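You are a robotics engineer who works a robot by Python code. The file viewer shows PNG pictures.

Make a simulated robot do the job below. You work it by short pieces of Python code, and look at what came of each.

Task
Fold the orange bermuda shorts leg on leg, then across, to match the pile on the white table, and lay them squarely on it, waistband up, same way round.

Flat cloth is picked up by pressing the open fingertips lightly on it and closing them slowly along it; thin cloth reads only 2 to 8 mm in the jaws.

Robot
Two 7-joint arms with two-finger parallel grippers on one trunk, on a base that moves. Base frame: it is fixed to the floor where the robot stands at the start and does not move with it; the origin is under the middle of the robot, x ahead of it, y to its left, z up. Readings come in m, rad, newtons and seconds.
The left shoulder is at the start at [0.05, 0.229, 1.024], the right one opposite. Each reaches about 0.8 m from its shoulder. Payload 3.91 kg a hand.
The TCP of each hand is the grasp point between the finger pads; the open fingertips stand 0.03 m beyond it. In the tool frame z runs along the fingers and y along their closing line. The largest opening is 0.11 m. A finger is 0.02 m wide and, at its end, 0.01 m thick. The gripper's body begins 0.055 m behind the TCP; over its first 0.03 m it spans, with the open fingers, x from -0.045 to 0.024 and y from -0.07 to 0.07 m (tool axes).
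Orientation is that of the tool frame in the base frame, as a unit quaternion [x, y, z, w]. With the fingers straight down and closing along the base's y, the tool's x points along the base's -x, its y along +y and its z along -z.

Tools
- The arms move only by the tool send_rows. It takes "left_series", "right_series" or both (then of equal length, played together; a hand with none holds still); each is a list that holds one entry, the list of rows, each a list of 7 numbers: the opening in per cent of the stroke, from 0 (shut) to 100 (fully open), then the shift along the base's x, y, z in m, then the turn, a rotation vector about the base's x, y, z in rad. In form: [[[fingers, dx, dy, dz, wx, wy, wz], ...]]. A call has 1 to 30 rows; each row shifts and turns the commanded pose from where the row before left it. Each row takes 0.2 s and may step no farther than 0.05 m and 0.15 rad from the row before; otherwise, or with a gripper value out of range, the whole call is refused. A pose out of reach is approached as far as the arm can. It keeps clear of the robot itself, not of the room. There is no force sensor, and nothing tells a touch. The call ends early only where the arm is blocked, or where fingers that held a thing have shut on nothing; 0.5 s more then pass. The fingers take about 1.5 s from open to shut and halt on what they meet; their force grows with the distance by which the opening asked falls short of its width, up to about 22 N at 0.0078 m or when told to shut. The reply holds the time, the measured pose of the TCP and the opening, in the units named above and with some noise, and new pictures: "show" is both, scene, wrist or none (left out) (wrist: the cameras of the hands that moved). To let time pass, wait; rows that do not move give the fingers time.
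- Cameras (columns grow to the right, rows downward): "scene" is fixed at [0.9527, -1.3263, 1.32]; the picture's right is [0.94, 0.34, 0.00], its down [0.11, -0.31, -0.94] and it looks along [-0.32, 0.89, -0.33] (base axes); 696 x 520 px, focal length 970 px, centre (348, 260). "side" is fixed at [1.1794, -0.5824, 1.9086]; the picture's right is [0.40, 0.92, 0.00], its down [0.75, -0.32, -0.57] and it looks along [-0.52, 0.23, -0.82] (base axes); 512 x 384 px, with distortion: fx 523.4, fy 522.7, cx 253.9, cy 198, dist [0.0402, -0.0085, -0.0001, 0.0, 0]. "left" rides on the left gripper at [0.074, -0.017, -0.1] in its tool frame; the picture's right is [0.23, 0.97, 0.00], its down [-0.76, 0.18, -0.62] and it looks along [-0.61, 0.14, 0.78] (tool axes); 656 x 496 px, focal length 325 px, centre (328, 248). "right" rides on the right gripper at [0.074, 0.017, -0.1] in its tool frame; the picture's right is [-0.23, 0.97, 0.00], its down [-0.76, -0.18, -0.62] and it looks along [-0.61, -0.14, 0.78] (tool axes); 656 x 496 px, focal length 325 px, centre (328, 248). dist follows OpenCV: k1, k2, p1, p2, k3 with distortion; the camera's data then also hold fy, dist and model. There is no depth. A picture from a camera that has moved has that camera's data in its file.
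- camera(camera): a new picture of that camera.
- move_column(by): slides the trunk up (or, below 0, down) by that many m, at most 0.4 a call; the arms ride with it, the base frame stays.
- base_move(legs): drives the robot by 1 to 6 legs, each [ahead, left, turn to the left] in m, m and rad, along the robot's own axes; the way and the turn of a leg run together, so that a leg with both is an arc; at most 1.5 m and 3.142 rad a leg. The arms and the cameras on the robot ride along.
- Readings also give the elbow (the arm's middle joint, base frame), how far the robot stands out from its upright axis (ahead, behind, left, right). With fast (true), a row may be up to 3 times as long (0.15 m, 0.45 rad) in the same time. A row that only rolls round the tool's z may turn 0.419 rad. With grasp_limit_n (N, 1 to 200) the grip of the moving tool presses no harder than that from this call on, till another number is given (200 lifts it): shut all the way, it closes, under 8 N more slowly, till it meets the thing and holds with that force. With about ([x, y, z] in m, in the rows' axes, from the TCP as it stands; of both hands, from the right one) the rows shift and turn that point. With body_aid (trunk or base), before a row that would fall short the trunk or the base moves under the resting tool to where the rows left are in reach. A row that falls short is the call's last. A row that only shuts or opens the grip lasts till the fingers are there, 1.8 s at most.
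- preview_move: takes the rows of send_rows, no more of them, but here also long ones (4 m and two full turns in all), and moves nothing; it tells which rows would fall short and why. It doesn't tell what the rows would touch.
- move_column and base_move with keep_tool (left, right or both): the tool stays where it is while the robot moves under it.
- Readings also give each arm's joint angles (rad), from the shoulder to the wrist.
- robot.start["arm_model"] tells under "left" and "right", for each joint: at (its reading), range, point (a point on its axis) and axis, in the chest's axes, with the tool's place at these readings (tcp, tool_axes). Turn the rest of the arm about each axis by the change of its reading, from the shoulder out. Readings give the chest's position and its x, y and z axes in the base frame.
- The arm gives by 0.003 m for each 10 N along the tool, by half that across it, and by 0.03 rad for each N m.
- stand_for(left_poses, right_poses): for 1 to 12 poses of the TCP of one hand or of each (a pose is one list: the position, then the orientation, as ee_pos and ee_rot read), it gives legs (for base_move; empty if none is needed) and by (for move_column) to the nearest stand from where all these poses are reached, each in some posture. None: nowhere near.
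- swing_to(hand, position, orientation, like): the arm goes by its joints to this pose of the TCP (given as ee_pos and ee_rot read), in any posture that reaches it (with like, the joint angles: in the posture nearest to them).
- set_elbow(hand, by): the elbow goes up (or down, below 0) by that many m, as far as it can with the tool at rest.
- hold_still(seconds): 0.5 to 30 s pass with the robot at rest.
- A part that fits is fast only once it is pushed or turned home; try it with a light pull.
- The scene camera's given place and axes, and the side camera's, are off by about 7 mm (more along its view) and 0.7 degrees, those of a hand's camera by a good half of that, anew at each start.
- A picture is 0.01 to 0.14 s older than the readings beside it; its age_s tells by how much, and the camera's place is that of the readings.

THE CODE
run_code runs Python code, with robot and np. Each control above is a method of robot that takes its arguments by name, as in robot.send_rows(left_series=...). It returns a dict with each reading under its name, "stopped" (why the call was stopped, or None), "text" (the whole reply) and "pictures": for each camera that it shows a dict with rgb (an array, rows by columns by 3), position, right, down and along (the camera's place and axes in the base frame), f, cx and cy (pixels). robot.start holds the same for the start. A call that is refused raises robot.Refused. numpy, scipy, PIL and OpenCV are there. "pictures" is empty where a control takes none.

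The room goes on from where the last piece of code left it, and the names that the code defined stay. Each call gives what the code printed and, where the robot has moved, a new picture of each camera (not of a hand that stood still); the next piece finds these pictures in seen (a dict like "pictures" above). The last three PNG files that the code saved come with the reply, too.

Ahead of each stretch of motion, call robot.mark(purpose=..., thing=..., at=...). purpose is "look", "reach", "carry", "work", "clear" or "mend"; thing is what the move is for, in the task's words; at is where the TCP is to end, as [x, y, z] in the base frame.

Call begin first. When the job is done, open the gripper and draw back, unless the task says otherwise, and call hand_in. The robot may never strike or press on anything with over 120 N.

Request:
begin()

```text
The code runs in /workdir/runs/start0.
t: 0.0
left_ee_pos: [0.3491, -0.0404, 1.1038]
left_ee_rot: [0.0, 1.0, 0.002, 0.004]
left_opening: 0.1099
left_joint angles: [2.361, 0.115, -1.641, 1.447, -0.803, 1.693, -1.791]
left_elbow: [0.2688, 0.245, 1.2441]
right_ee_pos: [0.3536, -0.4032, 1.0451]
right_ee_rot: [-0.003, 1.0, -0.003, 0.003]
right_opening: 0.1099
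right_joint angles: [0.03, 2.176, 0.215, 1.813, 2.21, -1.63, 0.316]
right_elbow: [0.0641, -0.4819, 1.205]
trunk travel left (down, up): [-0.244, 0.259]
robot x, y, heading: [0.0023, -0.0021, -0.002]
stands out: [0.4, 0.3, 0.3, 0.55]
chest position: [0.0, 0.0001, 1.0245]
chest axes: [[1.0, 0.0, 0.0], [0.0, 1.0, 0.0], [0.0, 0.0, 1.0]]
at 0 s; pictures: scene, right, left, side
```

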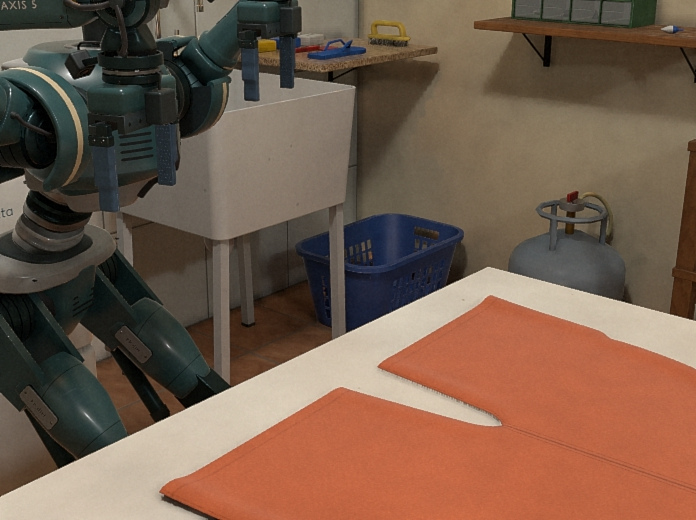

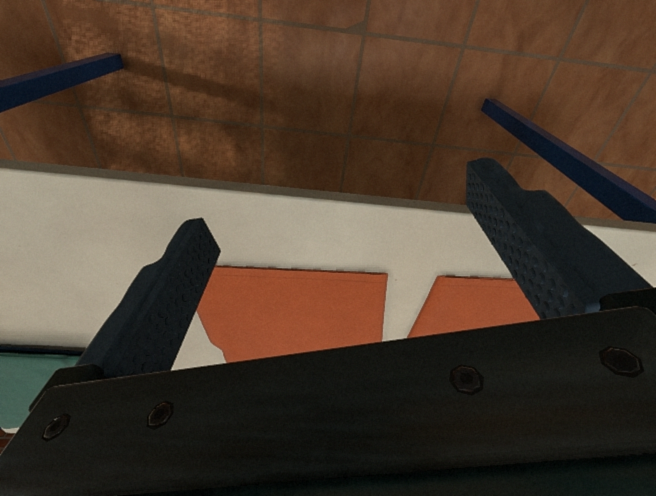

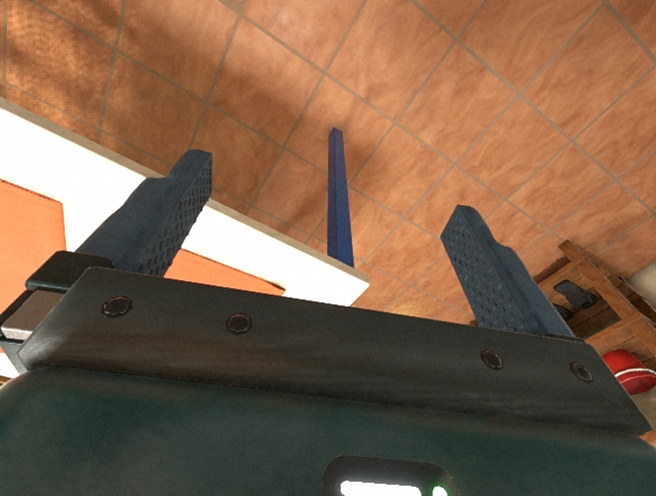

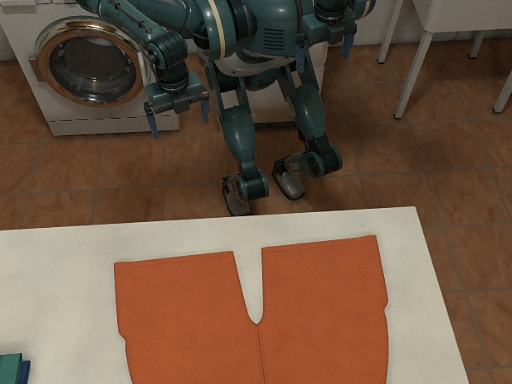

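```python
import json
from PIL import Image
s=robot.start
print(s.keys())
for k,v in s.items():
    if k not in('pictures','text'): print(k,v)
for k,p in s['pictures'].items():
    print(k,{a:(b if a!='rgb' else b.shape) for a,b in p.items()})
    Image.fromarray(p['rgb']).save(f'start_{k}.png')
import os; print(os.getcwd(), os.listdir('.'))
Image.fromarray(s['pictures']['side']['rgb']).resize((1536,1152),Image.LANCZOS).save('side_big.png')
Image.fromarray(s['pictures']['scene']['rgb']).resize((1392,1040),Image.LANCZOS).save('scene_big.png')
Image.fromarray(s['pictures']['right']['rgb']).resize((1312,992),Image.LANCZOS).save('right_big.png')
```

```text
dict_keys(['stopped', 'text', 't', 'left_ee_pos', 'left_ee_rot', 'left_opening', 'left_joint angles', 'left_elbow', 'right_ee_pos', 'right_ee_rot', 'right_opening', 'right_joint angles', 'right_elbow', 'trunk travel left (down, up)', 'robot x, y, heading', 'stands out', 'chest position', 'chest axes', 'pictures', 'arm_model'])
stopped None
t 0.0
left_ee_pos [0.3491, -0.0404, 1.1038]
left_ee_rot [0.0, 1.0, 0.002, 0.004]
left_opening 0.1099
left_joint angles [2.361, 0.115, -1.641, 1.447, -0.803, 1.693, -1.791]
left_elbow [0.2688, 0.245, 1.2441]
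right_ee_pos [0.3536, -0.4032, 1.0451]
right_ee_rot [-0.003, 1.0, -0.003, 0.003]
right_opening 0.1099
right_joint angles [0.03, 2.176, 0.215, 1.813, 2.21, -1.63, 0.316]
right_elbow [0.0641, -0.4819, 1.205]
trunk travel left (down, up) [-0.244, 0.259]
robot x, y, heading [0.0023, -0.0021, -0.002]
stands out [0.4, 0.3, 0.3, 0.55]
chest position [0.0, 0.0001, 1.0245]
chest axes [[1.0, 0.0, 0.0], [0.0, 1.0, 0.0], [0.0, 0.0, 1.0]]
arm_model {'left': {'at': [2.36143, 0.11606, -1.63991, 1.44705, -0.8032, 1.69227, -1.79053], 'range': [[-1.15192, 2.96706], [-0.40143, 2.56563], [-2.56563, 2.56563], [0.03491, 2.51327], [-2.86234, 2.86234], [-2.00713, 2.00713], [-3.00197, 3.00197]], 'point': [[0.05, 0.1646, 0.0], [0.05, 0.229, 0.0], [0.115, 0.2398, 0.0657], [0.2692, 0.2451, 0.2195], [0.3034, 0.1568, 0.245], [0.3474, -0.0409, 0.2696], [0.3479, -0.0408, 0.2146]], 'axis': [[0.0, -1.0, 0.0], [-0.7108, 0.0, 0.7034], [-0.6987, -0.1157, -0.706], [0.7034, 0.0686, -0.7074], [-0.2155, 0.969, -0.1204], [0.9758, 0.2183, 0.0099], [-0.0095, -0.003, 1.0]], 'slides': [False, False, False, False, False, False, False], 'tcp': [0.3492, -0.0403, 0.0796], 'tool_axes': [[-1.0, -0.0003, -0.0095], [-0.0003, 1.0, 0.003], [0.0095, 0.003, -1.0]]}, 'right': {'at': [0.02985, 2.17608, 0.21537, 1.81392, 2.21028, -1.62961, 0.31538], 'range': [[-1.15192, 2.96706], [-0.40143, 2.56563], [-2.56563, 2.56563], [0.03491, 2.51327], [-2.86234, 2.86234], [-2.00713, 2.00713], [-3.00197, 3.00197]], 'point': [[0.05, -0.1646, 0.0], [0.05, -0.229, 0.0], [0.0484, -0.3055, 0.0529], [0.0642, -0.4815, 0.1804], [0.1594, -0.4666, 0.1983], [0.3525, -0.4021, 0.211], [0.3528, -0.4024, 0.156]], 'axis': [[0.0, -1.0, 0.0], [-0.9996, 0.0, -0.0298], [-0.0169, -0.8224, 0.5687], [-0.2375, 0.5558, 0.7967], [0.9468, 0.316, 0.0618], [0.3161, -0.9487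, 0.007], [0.005, -0.0057, -1.0]], 'slides': [False, False, False, False, False, False, False], 'tcp': [0.3535, -0.4032, 0.021], 'tool_axes': [[-1.0, -0.0063, -0.005], [-0.0063, 1.0, -0.0057], [0.005, -0.0057, -1.0]]}}
scene {'position': array([ 0.9527, -1.3263,  1.32  ]), 'right': array([0.9391, 0.3436, 0.    ]), 'down': array([ 0.1139, -0.3112, -0.9435]), 'along': array([-0.3242,  0.886 , -0.3314]), 'f': 970.3, 'cx': 348.0, 'cy': 260.0, 'age_s': 0.086, 'rgb': (520, 696, 3)}
right {'position': array([ 0.2791, -0.3852,  1.1449]), 'right': array([ 0.2221,  0.9751, -0.0044]), 'down': array([ 0.7595, -0.1702,  0.6279]), 'along': array([ 0.6114, -0.1428, -0.7783]), 'f': 325.4, 'cx': 328.0, 'cy': 248.0, 'age_s': 0.093, 'rgb': (496, 656, 3)}
left {'position': array([ 0.2749, -0.0578,  1.2032]), 'right': array([-2.265e-01,  9.740e-01,  8.000e-04]), 'down': array([0.7559, 0.1753, 0.6307]), 'along': array([ 0.6142,  0.1435, -0.776 ]), 'f': 325.4, 'cx': 328.0, 'cy': 248.0, 'age_s': 0.081, 'rgb': (496, 656, 3)}
side {'position': array([ 1.1794, -0.5824,  1.9086]), 'right': array([0.3955, 0.9185, 0.    ]), 'down': array([ 0.754 , -0.3246, -0.571 ]), 'along': array([-0.5245,  0.2258, -0.8209]), 'f': 523.4, 'cx': 253.9, 'cy': 198.0, 'fy': 522.7, 'dist': array([ 0.0402, -0.0085, -0.0001,  0.    ,  0.    ]), 'model': 'radial', 'age_s': 0.073, 'rgb': (384, 512, 3)}
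/workdir/runs/start0 ['start_scene.png', 'start_side.png', 'now.json', '.link', '.new', '.mark', '.shown', 'start_right.png', 'printed.txt', 'start_left.png', 'pics']
at 0 s; pictures: side_big.png, scene_big.png, right_big.png
```

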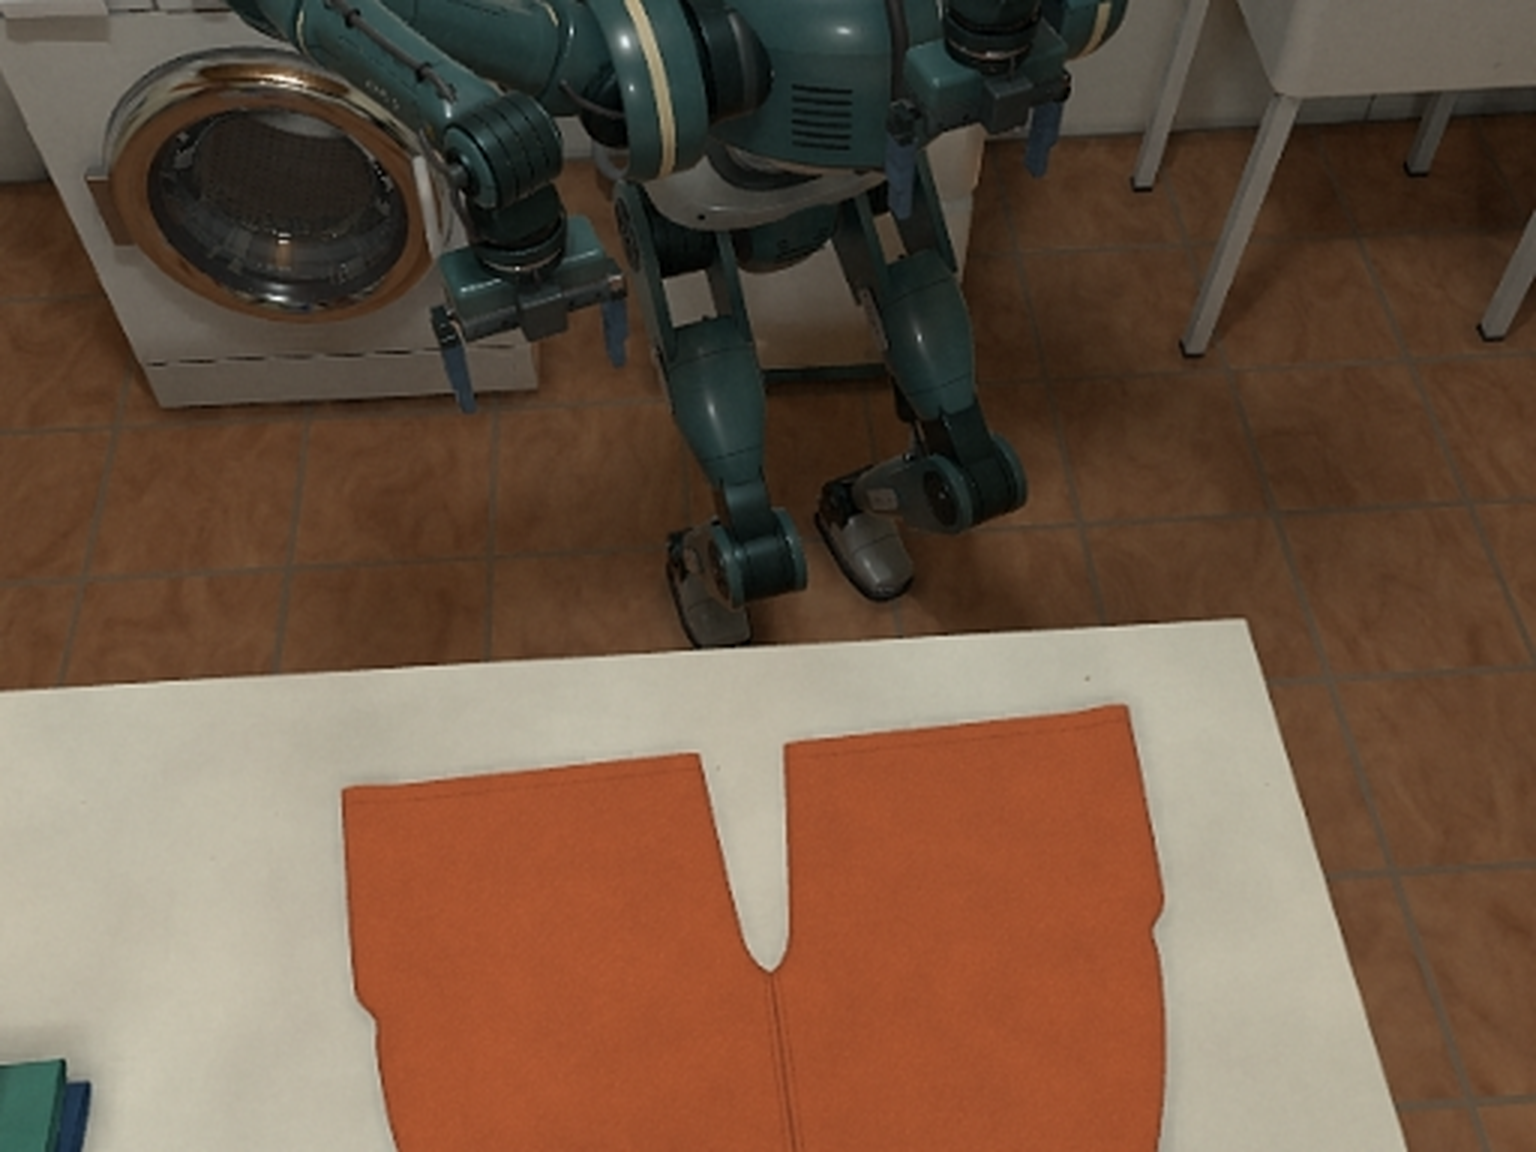

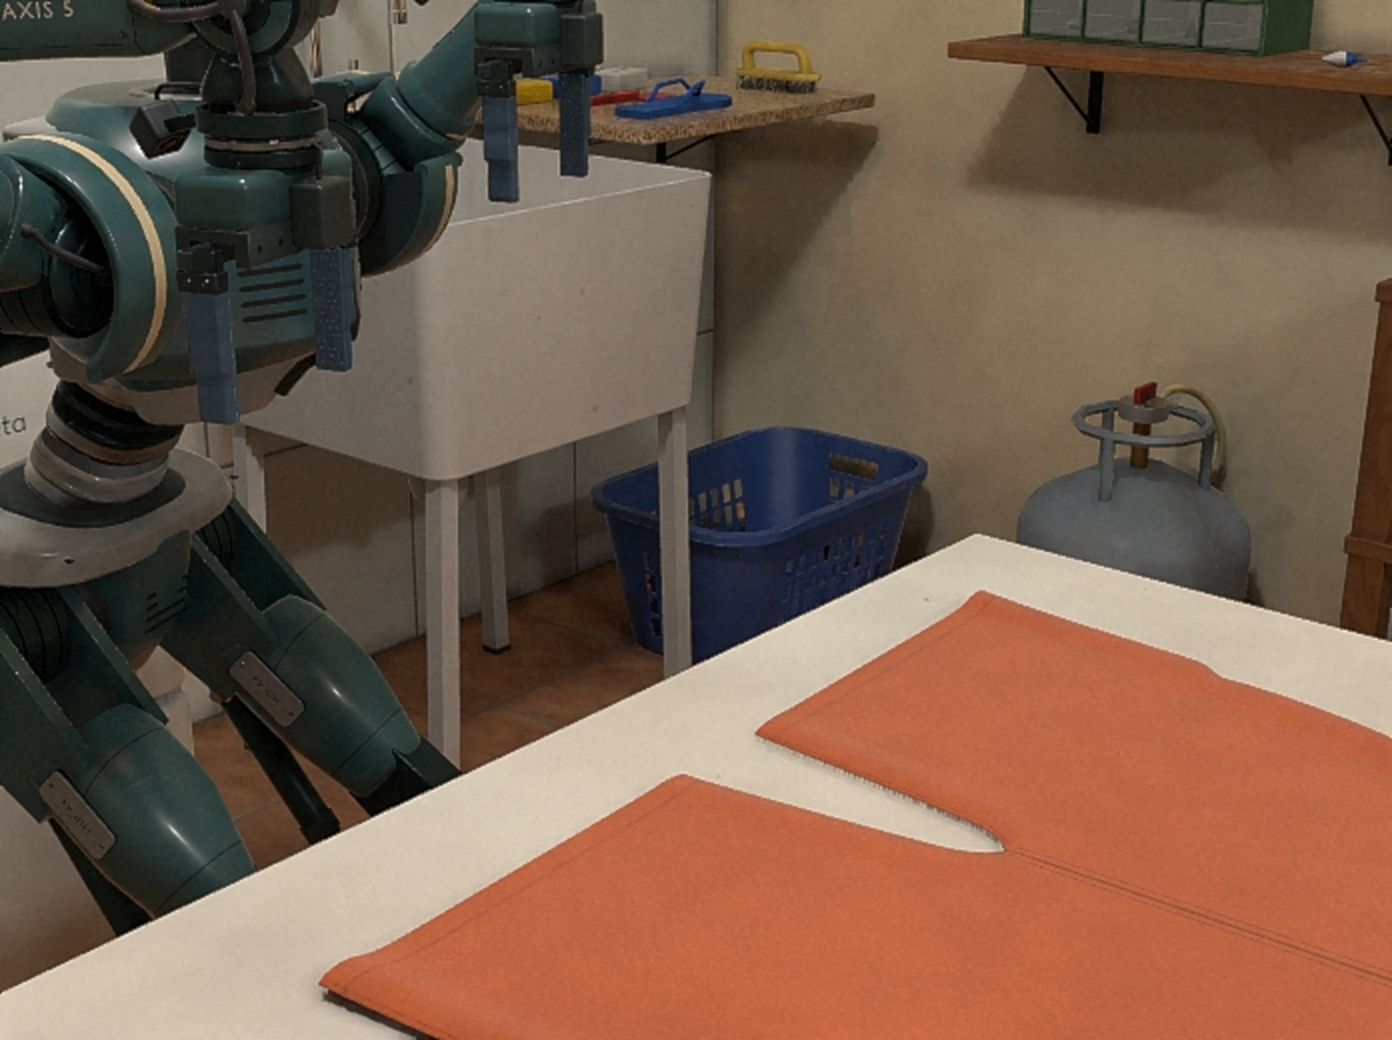

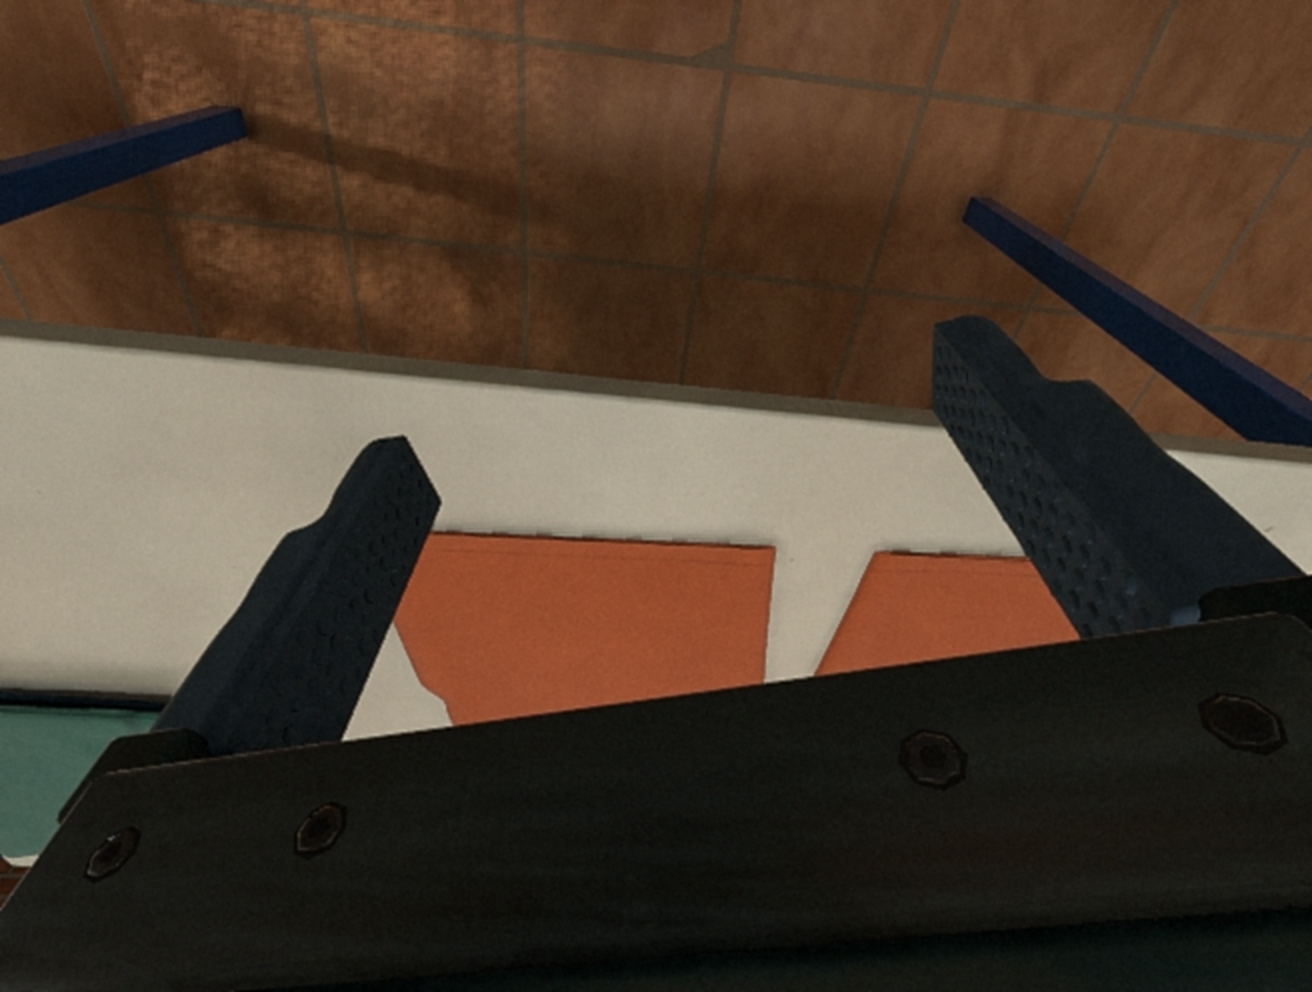

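```python
import cv2
from scipy.spatial.transform import Rotation as R
def ray(p,u,v):
    fx=p['f']; fy=p.get('fy',fx)
    if p.get('dist') is not None and 'dist' in p:
        K=np.array([[fx,0,p['cx']],[0,fy,p['cy']],[0,0,1.]])
        x,y=cv2.undistortPoints(np.array([[[u,v]]],float),K,np.array(p['dist'],float))[0,0]
    else:
        x=(u-p['cx'])/fx; y=(v-p['cy'])/fy
    d=x*np.array(p['right'])+y*np.array(p['down'])+np.array(p['along'])
    return np.array(p['position'],float), d/np.linalg.norm(d)
def onz(p,u,v,z):
    o,d=ray(p,u,v); return o+d*(z-o[2])/d[2]
def proj(p,X):
    X=np.atleast_2d(X)-np.array(p['position'])
    zc=X@np.array(p['along']); x=X@np.array(p['right'])/zc; y=X@np.array(p['down'])/zc
    fx=p['f']; fy=p.get('fy',fx)
    if 'dist' in p and p['dist'] is not None:
        k1,k2,p1,p2,k3=p['dist']; r2=x*x+y*y
        k=1+k1*r2+k2*r2*r2+k3*r2**3
        x,y=x*k+2*p1*x*y+p2*(r2+2*x*x), y*k+p1*(r2+2*y*y)+2*p2*x*y
    return np.stack([fx*x+p['cx'],fy*y+p['cy']],1), zc
def tri(obs):
    A=np.zeros((3,3));b=np.zeros(3)
    rs=[ray(*o) for o in obs]
    for o,d in rs:
        M=np.eye(3)-np.outer(d,d);A+=M;b+=M@o
    X=np.linalg.solve(A,b)
    return X,[round(float(np.linalg.norm(np.cross(X-o,d))),4) for o,d in rs]
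np.set_printoptions(precision=4,suppress=True,linewidth=160)
P=robot.start['pictures']
sc,sd,rc,lc=P['scene'],P['side'],P['right'],P['left']
pts={'tablecorner':[(sc,976/2,534/2),(sd,1246/3,618/3),(lc,369,284)],
'L_outer_hem':[(sc,982/2,591/2),(sd,1127/3,706/3),(lc,285,289)],
'L_inner_hem':[(sc,757/2,733/2),(sd,785/3,744/3),(rc,876/2,551/2)],
'R_inner_hem':[(sc,684/2,774/2),(sd,699/3,754/3),(rc,775/2,547/2),(lc,63,203)],
'R_outer_hem':[(sc,320/2,983/2),(sd,343/3,789/3)],
'crotch':[(sc,1004/2,851/2),(sd,771/3,972/3)],
}
for k,o in pts.items():
    print(k,tri(o), tri(o[:2])[0])
```

```text
tablecorner (array([0.659 , 0.0995, 0.8   ]), [0.0071, 0.0093, 0.0061]) [0.6657 0.0824 0.811 ]
L_outer_hem (array([ 0.6966, -0.0423,  0.8079]), [0.0055, 0.0084, 0.0057]) [ 0.7018 -0.0565  0.8185]
L_inner_hem (array([ 0.6208, -0.314 ,  0.8112]), [0.0018, 0.0072, 0.0078]) [ 0.6228 -0.322   0.8142]
R_inner_hem (array([ 0.5998, -0.3778,  0.8064]), [0.0024, 0.0091, 0.0072, 0.0083]) [ 0.6022 -0.3881  0.8138]
R_outer_hem (array([ 0.5219, -0.6543,  0.8176]), [0.0013, 0.0013]) [ 0.5219 -0.6543  0.8176]
crotch (array([ 0.7902, -0.407 ,  0.8104]), [0.0013, 0.0013]) [ 0.7902 -0.407   0.8104]
at 0 s; pictures: none, as the robot has not moved
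```

```python
def ortho(p,z,x0,x1,y0,y1,res=0.002,grid=0.1,org=(0,0),ang=0):
    # image: up = +x', left = +y'
    xs=np.arange(x1,x0,-res); ys=np.arange(y1,y0,-res)
    Y,X=np.meshgrid(ys,xs)
    c,s_=np.cos(ang),np.sin(ang)
    W=np.stack([org[0]+c*X.ravel()-s_*Y.ravel(),org[1]+s_*X.ravel()+c*Y.ravel(),np.full(X.size,z)],1)
    uv,zc=proj(p,W)
    uv[zc<0.01]=-10
    im=cv2.remap(p['rgb'],uv[:,0].reshape(X.shape).astype(np.float32),uv[:,1].reshape(X.shape).astype(np.float32),cv2.INTER_CUBIC)
    im=np.ascontiguousarray(im)
    if grid:
        ov=im.copy()
        for gx in np.arange(np.ceil(x0/grid)*grid,x1,grid):
            r=int(round((x1-gx)/res)); cv2.line(ov,(0,r),(im.shape[1],r),(0,255,255),1)
        for gy in np.arange(np.ceil(y0/grid)*grid,y1,grid):
            cc=int(round((y1-gy)/res)); cv2.line(ov,(cc,0),(cc,im.shape[0]),(0,255,255),1)
        im=cv2.addWeighted(im,0.72,ov,0.28,0)
        for gx in np.arange(np.ceil(x0/grid)*grid,x1,grid):
            r=int(round((x1-gx)/res)); cv2.putText(im,f'{gx:.2f}',(2,r-2),0,0.4,(255,255,0),1)
        for gy in np.arange(np.ceil(y0/grid)*grid,y1,grid):
            cc=int(round((y1-gy)/res)); cv2.putText(im,f'{gy:.2f}',(cc+2,12),0,0.4,(255,255,0),1)
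    return im
for n,p in (('side',sd),('right',rc),('scene',sc)):
    Image.fromarray(ortho(p,0.808,0.1,1.4,-1.6,0.3)).save(f'o_{n}.png')
for uv in [(0,230.5),(415,206),(469,384)]:
    print(onz(sd,*uv,0.805))
print(onz(sd,21.5,353,0.85),onz(sd,30,361,0.82))
```

```text
[ 0.3181 -0.8864  0.805 ]
[0.6583 0.0861 0.805 ]
[ 1.0733 -0.0587  0.805 ]
[ 0.6686 -0.8748  0.85  ] [ 0.6781 -0.8698  0.82  ]
at 0 s; pictures: o_side.png, o_right.png, o_scene.png
```

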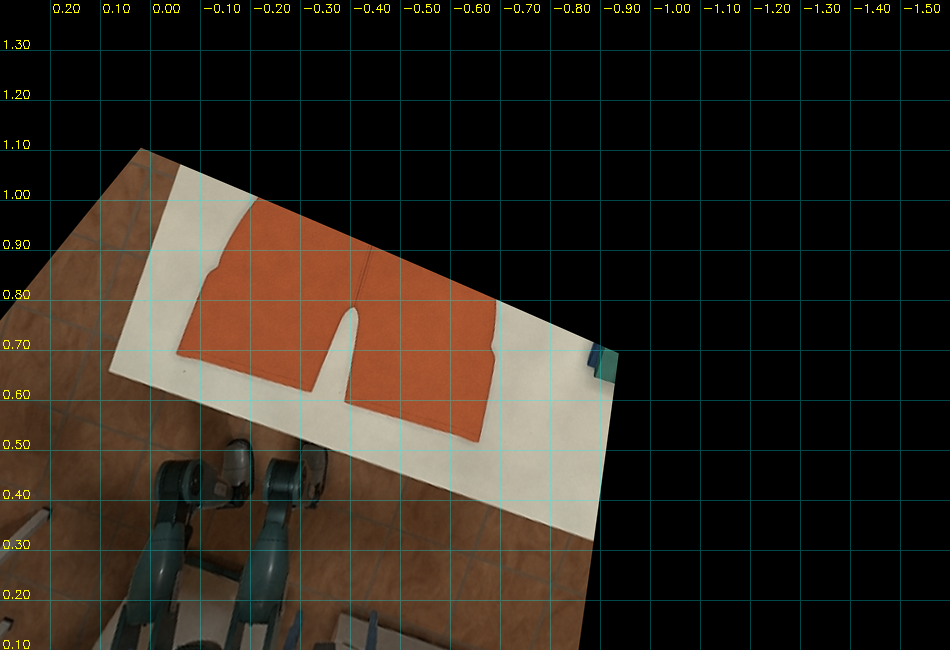

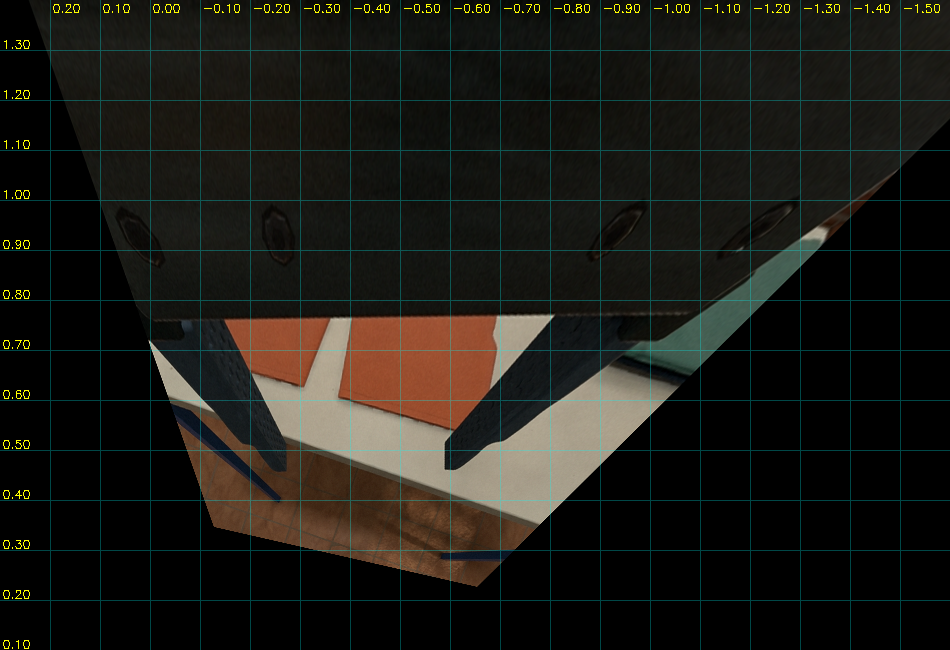

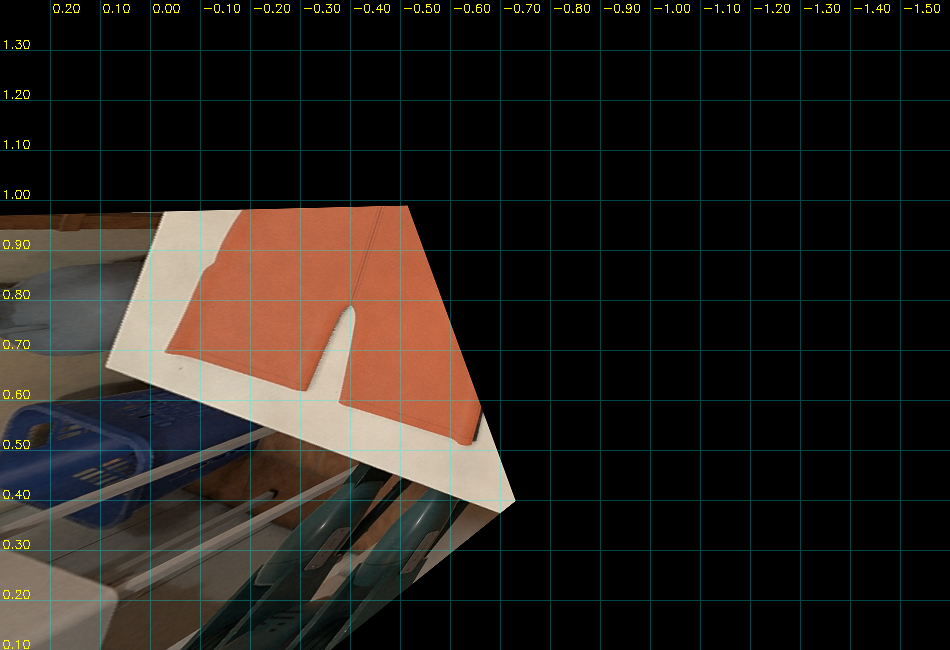

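```python
from scipy.spatial.transform import Slerp
from scipy.interpolate import CubicSpline, PchipInterpolator
DOWN=R.from_quat([0,1,0,0])
def ori(yaw=0,pitch=0,roll=0):
    # degrees; yaw about z, pitch>0: fingers point forward (along yawed x), roll>0: fingers point to yawed +y
    return R.from_euler('z',yaw,degrees=True)*R.from_euler('y',-pitch,degrees=True)*R.from_euler('x',roll,degrees=True)*DOWN
ST=dict(robot.start)
def upd(r):
    global ST
    for k,v in r.items():
        if k not in('pictures','text'): ST[k]=v
    return r
def pose(h): return np.array(ST[h+'_ee_pos'],float),R.from_quat(ST[h+'_ee_rot'])
def rows_from(p0,r0,ps,rs,gs):
    out=[];pp,rp=np.array(p0),r0
    for p,r,g in zip(ps,rs,gs):
        out.append([float(g)]+[float(x) for x in (np.array(p)-pp)]+[float(x) for x in (r*rp.inv()).as_rotvec()]);pp,rp=np.array(p),r
    return out
def ease(n,a=0.25):
    t=np.arange(1,n+1)/n
    if n<4: return t
    tt=np.linspace(0,1,1001); v=np.minimum(1,np.minimum(tt/a,(1-tt)/a)*0.8+0.2); s=np.cumsum(v); s=(s-s[0])/(s[-1]-s[0])
    return np.interp(t,tt,s)
def line(p0,r0,p1,r1,g,n=None,vmax=0.045,wmax=0.13,g0=None):
    d=np.linalg.norm(np.array(p1)-p0);a=(r1*r0.inv()).magnitude()
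    if n is None: n=max(1,int(np.ceil(max(d/vmax,a/wmax)*1.25)))
    s=ease(n); sl=Slerp([0,1],R.concatenate([r0,r1]))
    ps=[p0+(np.array(p1)-p0)*x for x in s]; rs=[sl(min(1,x)) for x in s]
    gs=[g]*n if g0 is None else [g0+(g-g0)*x for x in s]
    return rows_from(p0,r0,ps,rs,gs)
def show(r):
    print({k:r[k] for k in r if k in('t','stopped','left_ee_pos','left_ee_rot','left_opening','right_ee_pos','right_ee_rot','right_opening','robot x, y, heading','chest position','stands out')})
p0,r0=pose('right')
rows=line(p0,r0,[0.47,-0.58,1.38],ori(-22,22),100)
print(len(rows)); print(robot.preview_move(right_series=[rows])['text'])
for uv in [(122,60),(487,104)]: print(onz(rc,*uv,0))
print(onz(lc,335,129,0))
```

```text
12
right hand would fall short: row 8, 9, 10, 11, 12 (row 8: joint 2, 6 at its end (1 is at the shoulder); short by 0.019 m and 0.017 rad; the last pose is in reach with the trunk moved by 0.25 m; with body_aid the robot looks for a place from which the rows are in reach)
[ 0.3113 -1.0508  0.    ]
[0.6943 0.0572 0.    ]
[0.6728 0.0621 0.    ]
at 0 s; pictures: scene, side
```

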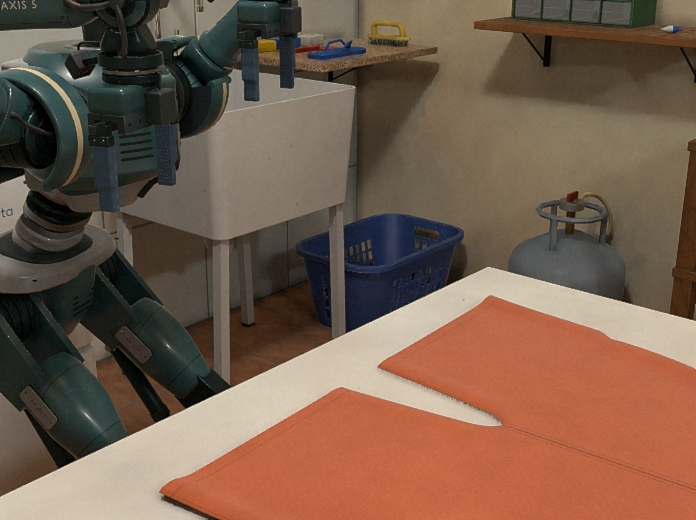

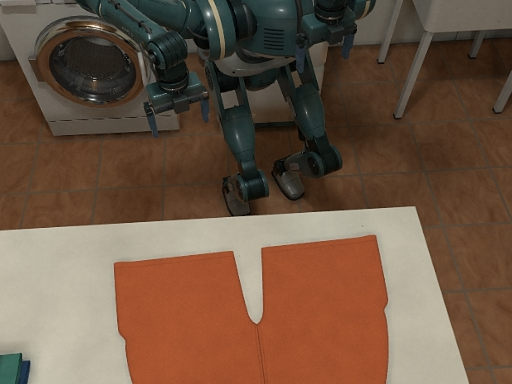

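```python
AM=robot.start['arm_model']
def fk(h,q):
    m=AM[h]; Rm=np.eye(3); t=np.zeros(3); pts=[];axs=[]
    for i in range(7):
        a=np.array(m['axis'][i]); a/=np.linalg.norm(a); p=np.array(m['point'][i])
        pts.append(Rm@p+t); axs.append(Rm@a)
        Ri=R.from_rotvec(a*(q[i]-m['at'][i])).as_matrix()
        t=t+Rm@(p-Ri@p); Rm=Rm@Ri
    T=np.array(m['tool_axes']).T
    return Rm@np.array(m['tcp'])+t, Rm@T, np.array(pts), np.array(axs)
for h in('left','right'):
    p,T,pts_,_=fk(h,ST[h+'_joint angles']); print(p,R.from_matrix(T).as_quat())
for tgt,o in [([0.5,-0.6,1.28],ori(-22,30)),([0.55,-0.6,1.30],ori(-22,30)),([0.55,-0.58,1.32],ori(-22,35)),([0.55,-0.55,1.25],ori(-22,28)),([0.6,-0.55,1.33],ori(-25,35))]:
    rows=line(p0,r0,tgt,o,100)
    print(tgt,len(rows),robot.preview_move(right_series=[rows])['text'])
```

```text
[ 0.3492 -0.0403  0.079 ] [0.0001 1.     0.0026 0.0043]
[ 0.3536 -0.4035  0.0211] [-0.0024  1.     -0.0029  0.0025]
[0.5, -0.6, 1.28] 10 right hand would fall short: row 8, 9, 10 (row 8: joint 2 at its end (1 is at the shoulder); short by 0.008 m and 0.017 rad; the last pose is in reach with the trunk moved by 0.15 m; with body_aid the robot looks for a place from which the rows are in reach)
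[0.55, -0.6, 1.3] 11 right hand would fall short: row 8, 9, 10, 11 (row 8: joint 2 at its end (1 is at the shoulder); short by 0.027 m and 0.052 rad; the last pose is in reach with the trunk moved by 0.25 m; with body_aid the robot looks for a place from which the rows are in reach)
[0.55, -0.58, 1.32] 11 right hand would fall short: row 8, 9, 10, 11 (row 8: joint 2 at its end (1 is at the shoulder); short by 0.016 m and 0.035 rad; the last pose is in reach with the trunk moved by 0.2 m; with body_aid the robot looks for a place from which the rows are in reach)
[0.55, -0.55, 1.25] 9 right hand would fall short: row 8, 9 (row 8: joint 2 at its end (1 is at the shoulder); short by 0.03 m and 0.052 rad; the last pose is in reach with the trunk moved by 0.15 m; with body_aid the robot looks for a place from which the rows are in reach)
[0.6, -0.55, 1.33] 12 right hand would fall short: row 8, 9, 10, 11, 12 (row 8: joint 2 at its end (1 is at the shoulder); short by 0.016 m and 0.035 rad; the last pose is in reach with the trunk moved by 0.2 m; with body_aid the robot looks for a place from which the rows are in reach)
at 0 s; pictures: scene, side
```

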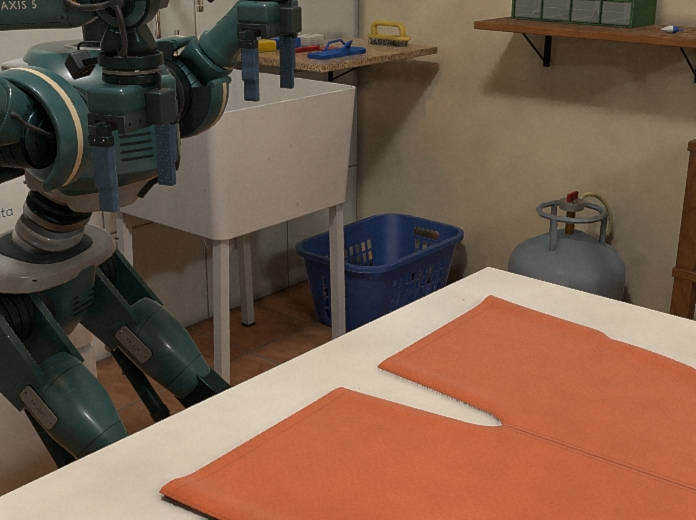

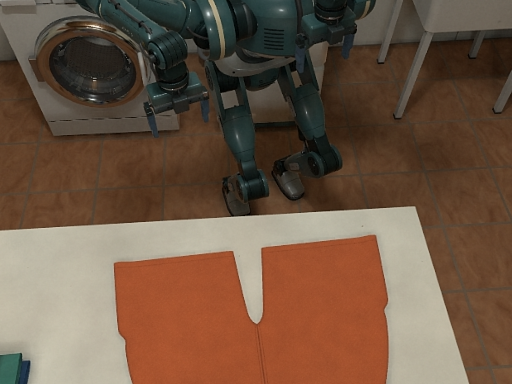

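```python
robot.mark(purpose='look',thing='pile and waistband of the orange bermuda shorts',at=[0.55,-0.57,1.26])
r=upd(robot.move_column(by=0.15)); show(r)
p0,r0=pose('right')
rows=line(p0,r0,[0.55,-0.57,1.26],ori(-22,27),100)
t=robot.preview_move(right_series=[rows])['text']; print(t)
if 'would fall short' not in t:
    r=upd(robot.send_rows(right_series=[rows],show='wrist')); show(r)
    look1=r['pictures']['right']
    Image.fromarray(look1['rgb']).resize((1312,992),Image.LANCZOS).save('look1.png')
    Image.fromarray(ortho(look1,0.808,0.2,1.5,-1.6,0.3)).save('o_look1.png')
```

```text
{'stopped': None, 't': 2.4, 'left_ee_pos': [0.3491, -0.0404, 1.2533], 'left_ee_rot': [0.0, 1.0, 0.001, 0.004], 'left_opening': 0.1099, 'right_ee_pos': [0.3536, -0.4031, 1.195], 'right_ee_rot': [-0.003, 1.0, -0.003, 0.003], 'right_opening': 0.1099, 'robot x, y, heading': [0.0023, -0.0021, -0.002], 'stands out': [0.4, 0.3, 0.3, 0.55], 'chest position': [-0.0001, -0.0, 1.1739]}
every row is in reach
{'stopped': None, 't': 4.5, 'left_ee_pos': [0.3492, -0.0404, 1.2538], 'left_ee_rot': [0.0, 1.0, 0.002, 0.005], 'left_opening': 0.1099, 'right_ee_pos': [0.5496, -0.5706, 1.2603], 'right_ee_rot': [0.185, 0.955, -0.043, 0.227], 'right_opening': 0.1099, 'robot x, y, heading': [0.0023, -0.0021, -0.002], 'stands out': [0.6, 0.3, 0.3, 0.64], 'chest position': [-0.0002, -0.0, 1.1739]}
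at 5 s; pictures: scene, right, left, side, look1.png, o_look1.png
```

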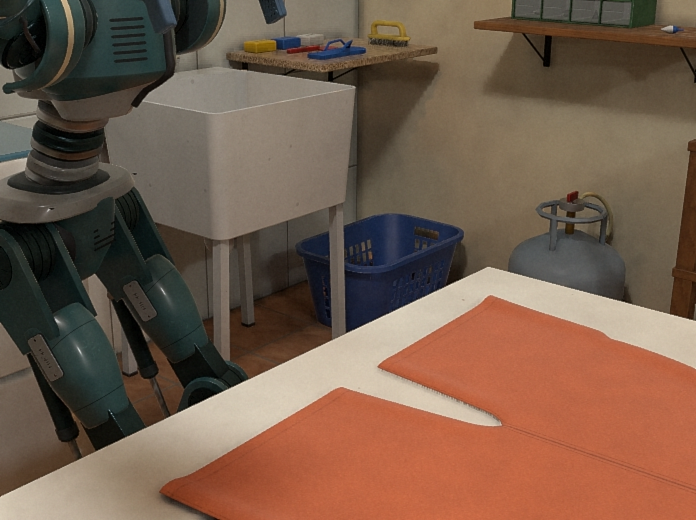

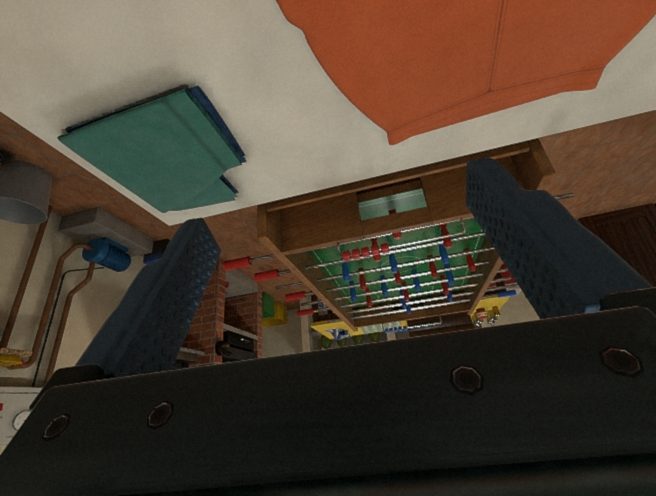

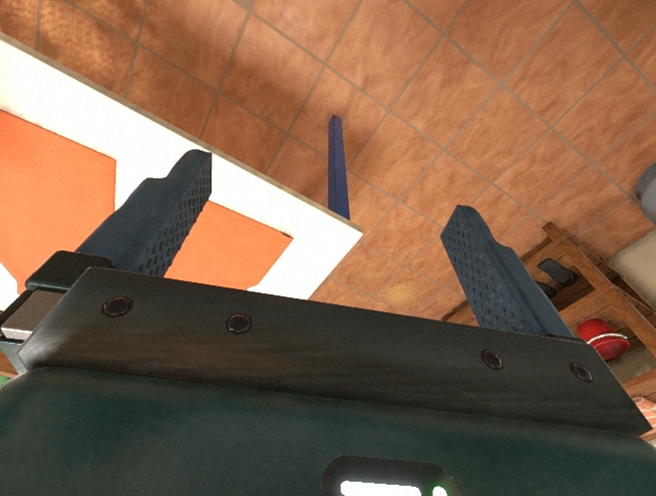

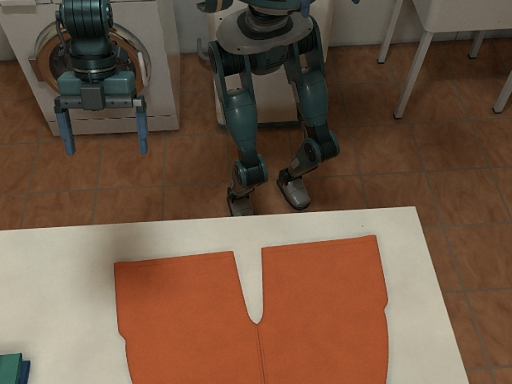

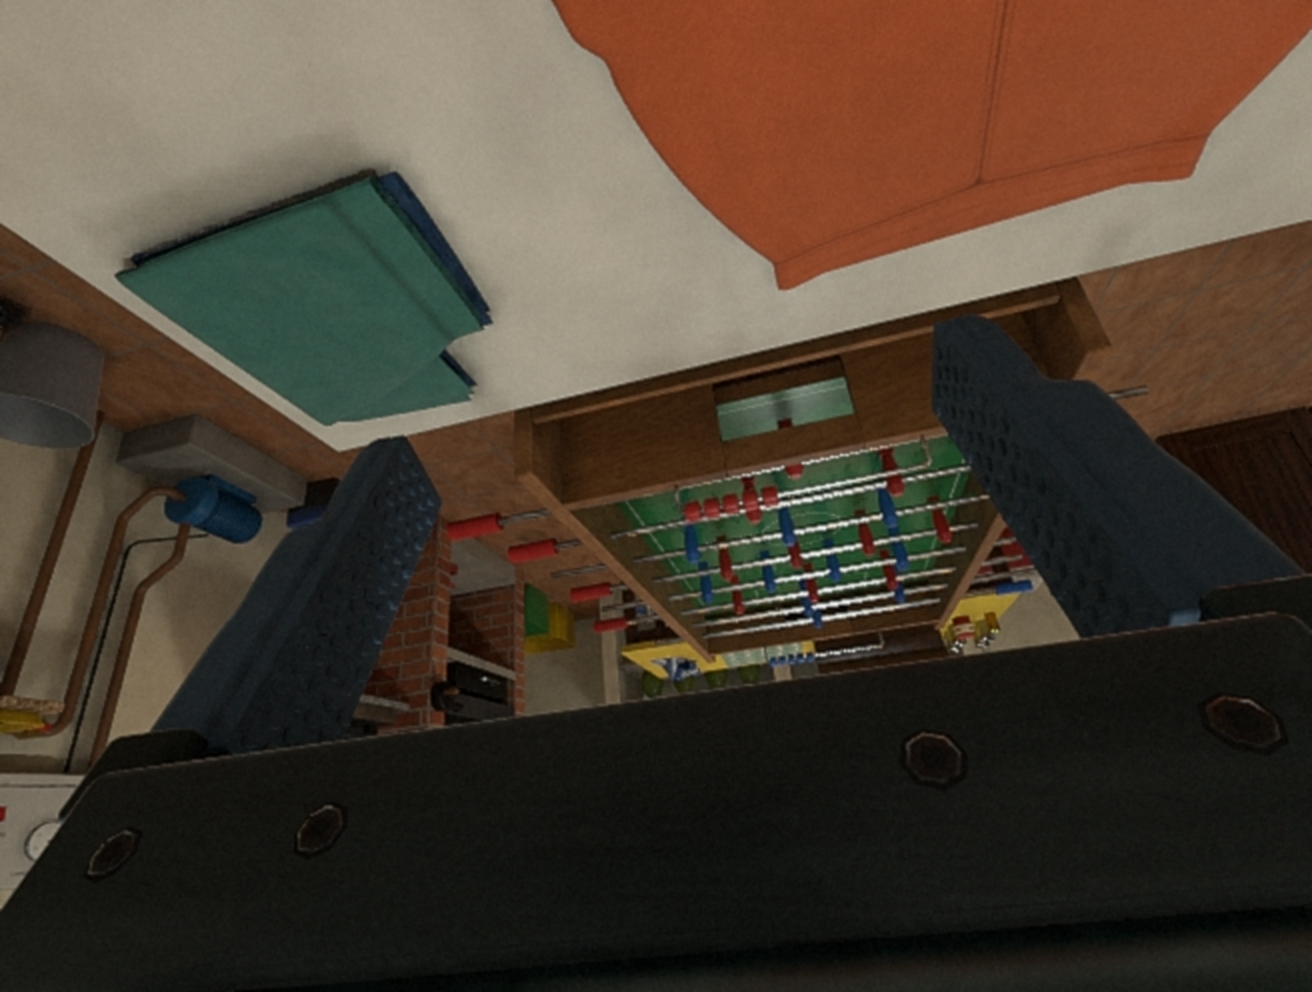

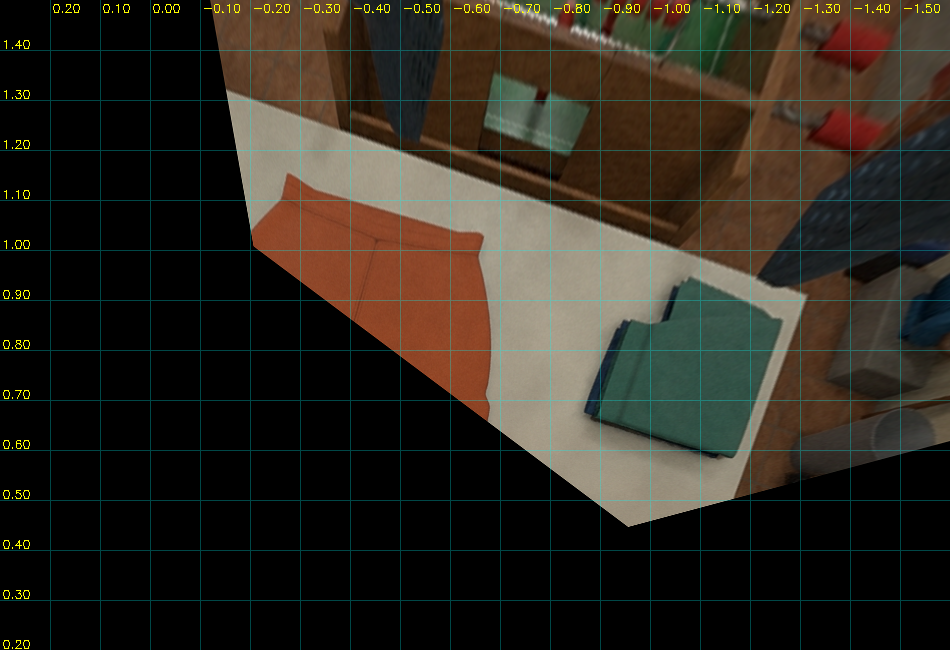

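```python
TA=np.radians(-19.3); TO=np.array([0.658,0.088])   # table frame: origin at near-left corner, u ahead into table, v left
def T2B(u,v,z=None):
    c,s_=np.cos(TA),np.sin(TA); p=TO+np.array([c*u-s_*v,s_*u+c*v])
    return p if z is None else np.array([p[0],p[1],z])
def B2T(p):
    c,s_=np.cos(TA),np.sin(TA); d=np.array(p[:2])-TO
    return np.array([c*d[0]+s_*d[1],-s_*d[0]+c*d[1]]+list(p[2:]))
def ot(p,z,u0,u1,v0,v1,res=0.001,grid=0.05): return ortho(p,z,u0,u1,v0,v1,res,grid,org=TO,ang=TA)
im=ot(look1,0.84,0.15,0.8,-1.35,-0.75,0.0006,0.1).astype(float)
Image.fromarray(np.clip(im*1.7,0,255).astype(np.uint8)).save('pile.png')
a=ot(look1,0.81,-0.1,0.8,-1.35,0.1,0.00125,0.1); b=ot(sd,0.81,-0.1,0.8,-1.35,0.1,0.00125,0.1)
Image.fromarray(np.vstack([a,b])).save('both.png')
Image.fromarray(np.clip(look1['rgb'][60:240,40:280].astype(float)*1.8,0,255).astype(np.uint8)).resize((1440,1080),Image.LANCZOS).save('pile_raw.png')
print(B2T([0,0]))
```

```text
[-0.5919 -0.3005]
at 5 s; pictures: pile.png, both.png, pile_raw.png
```

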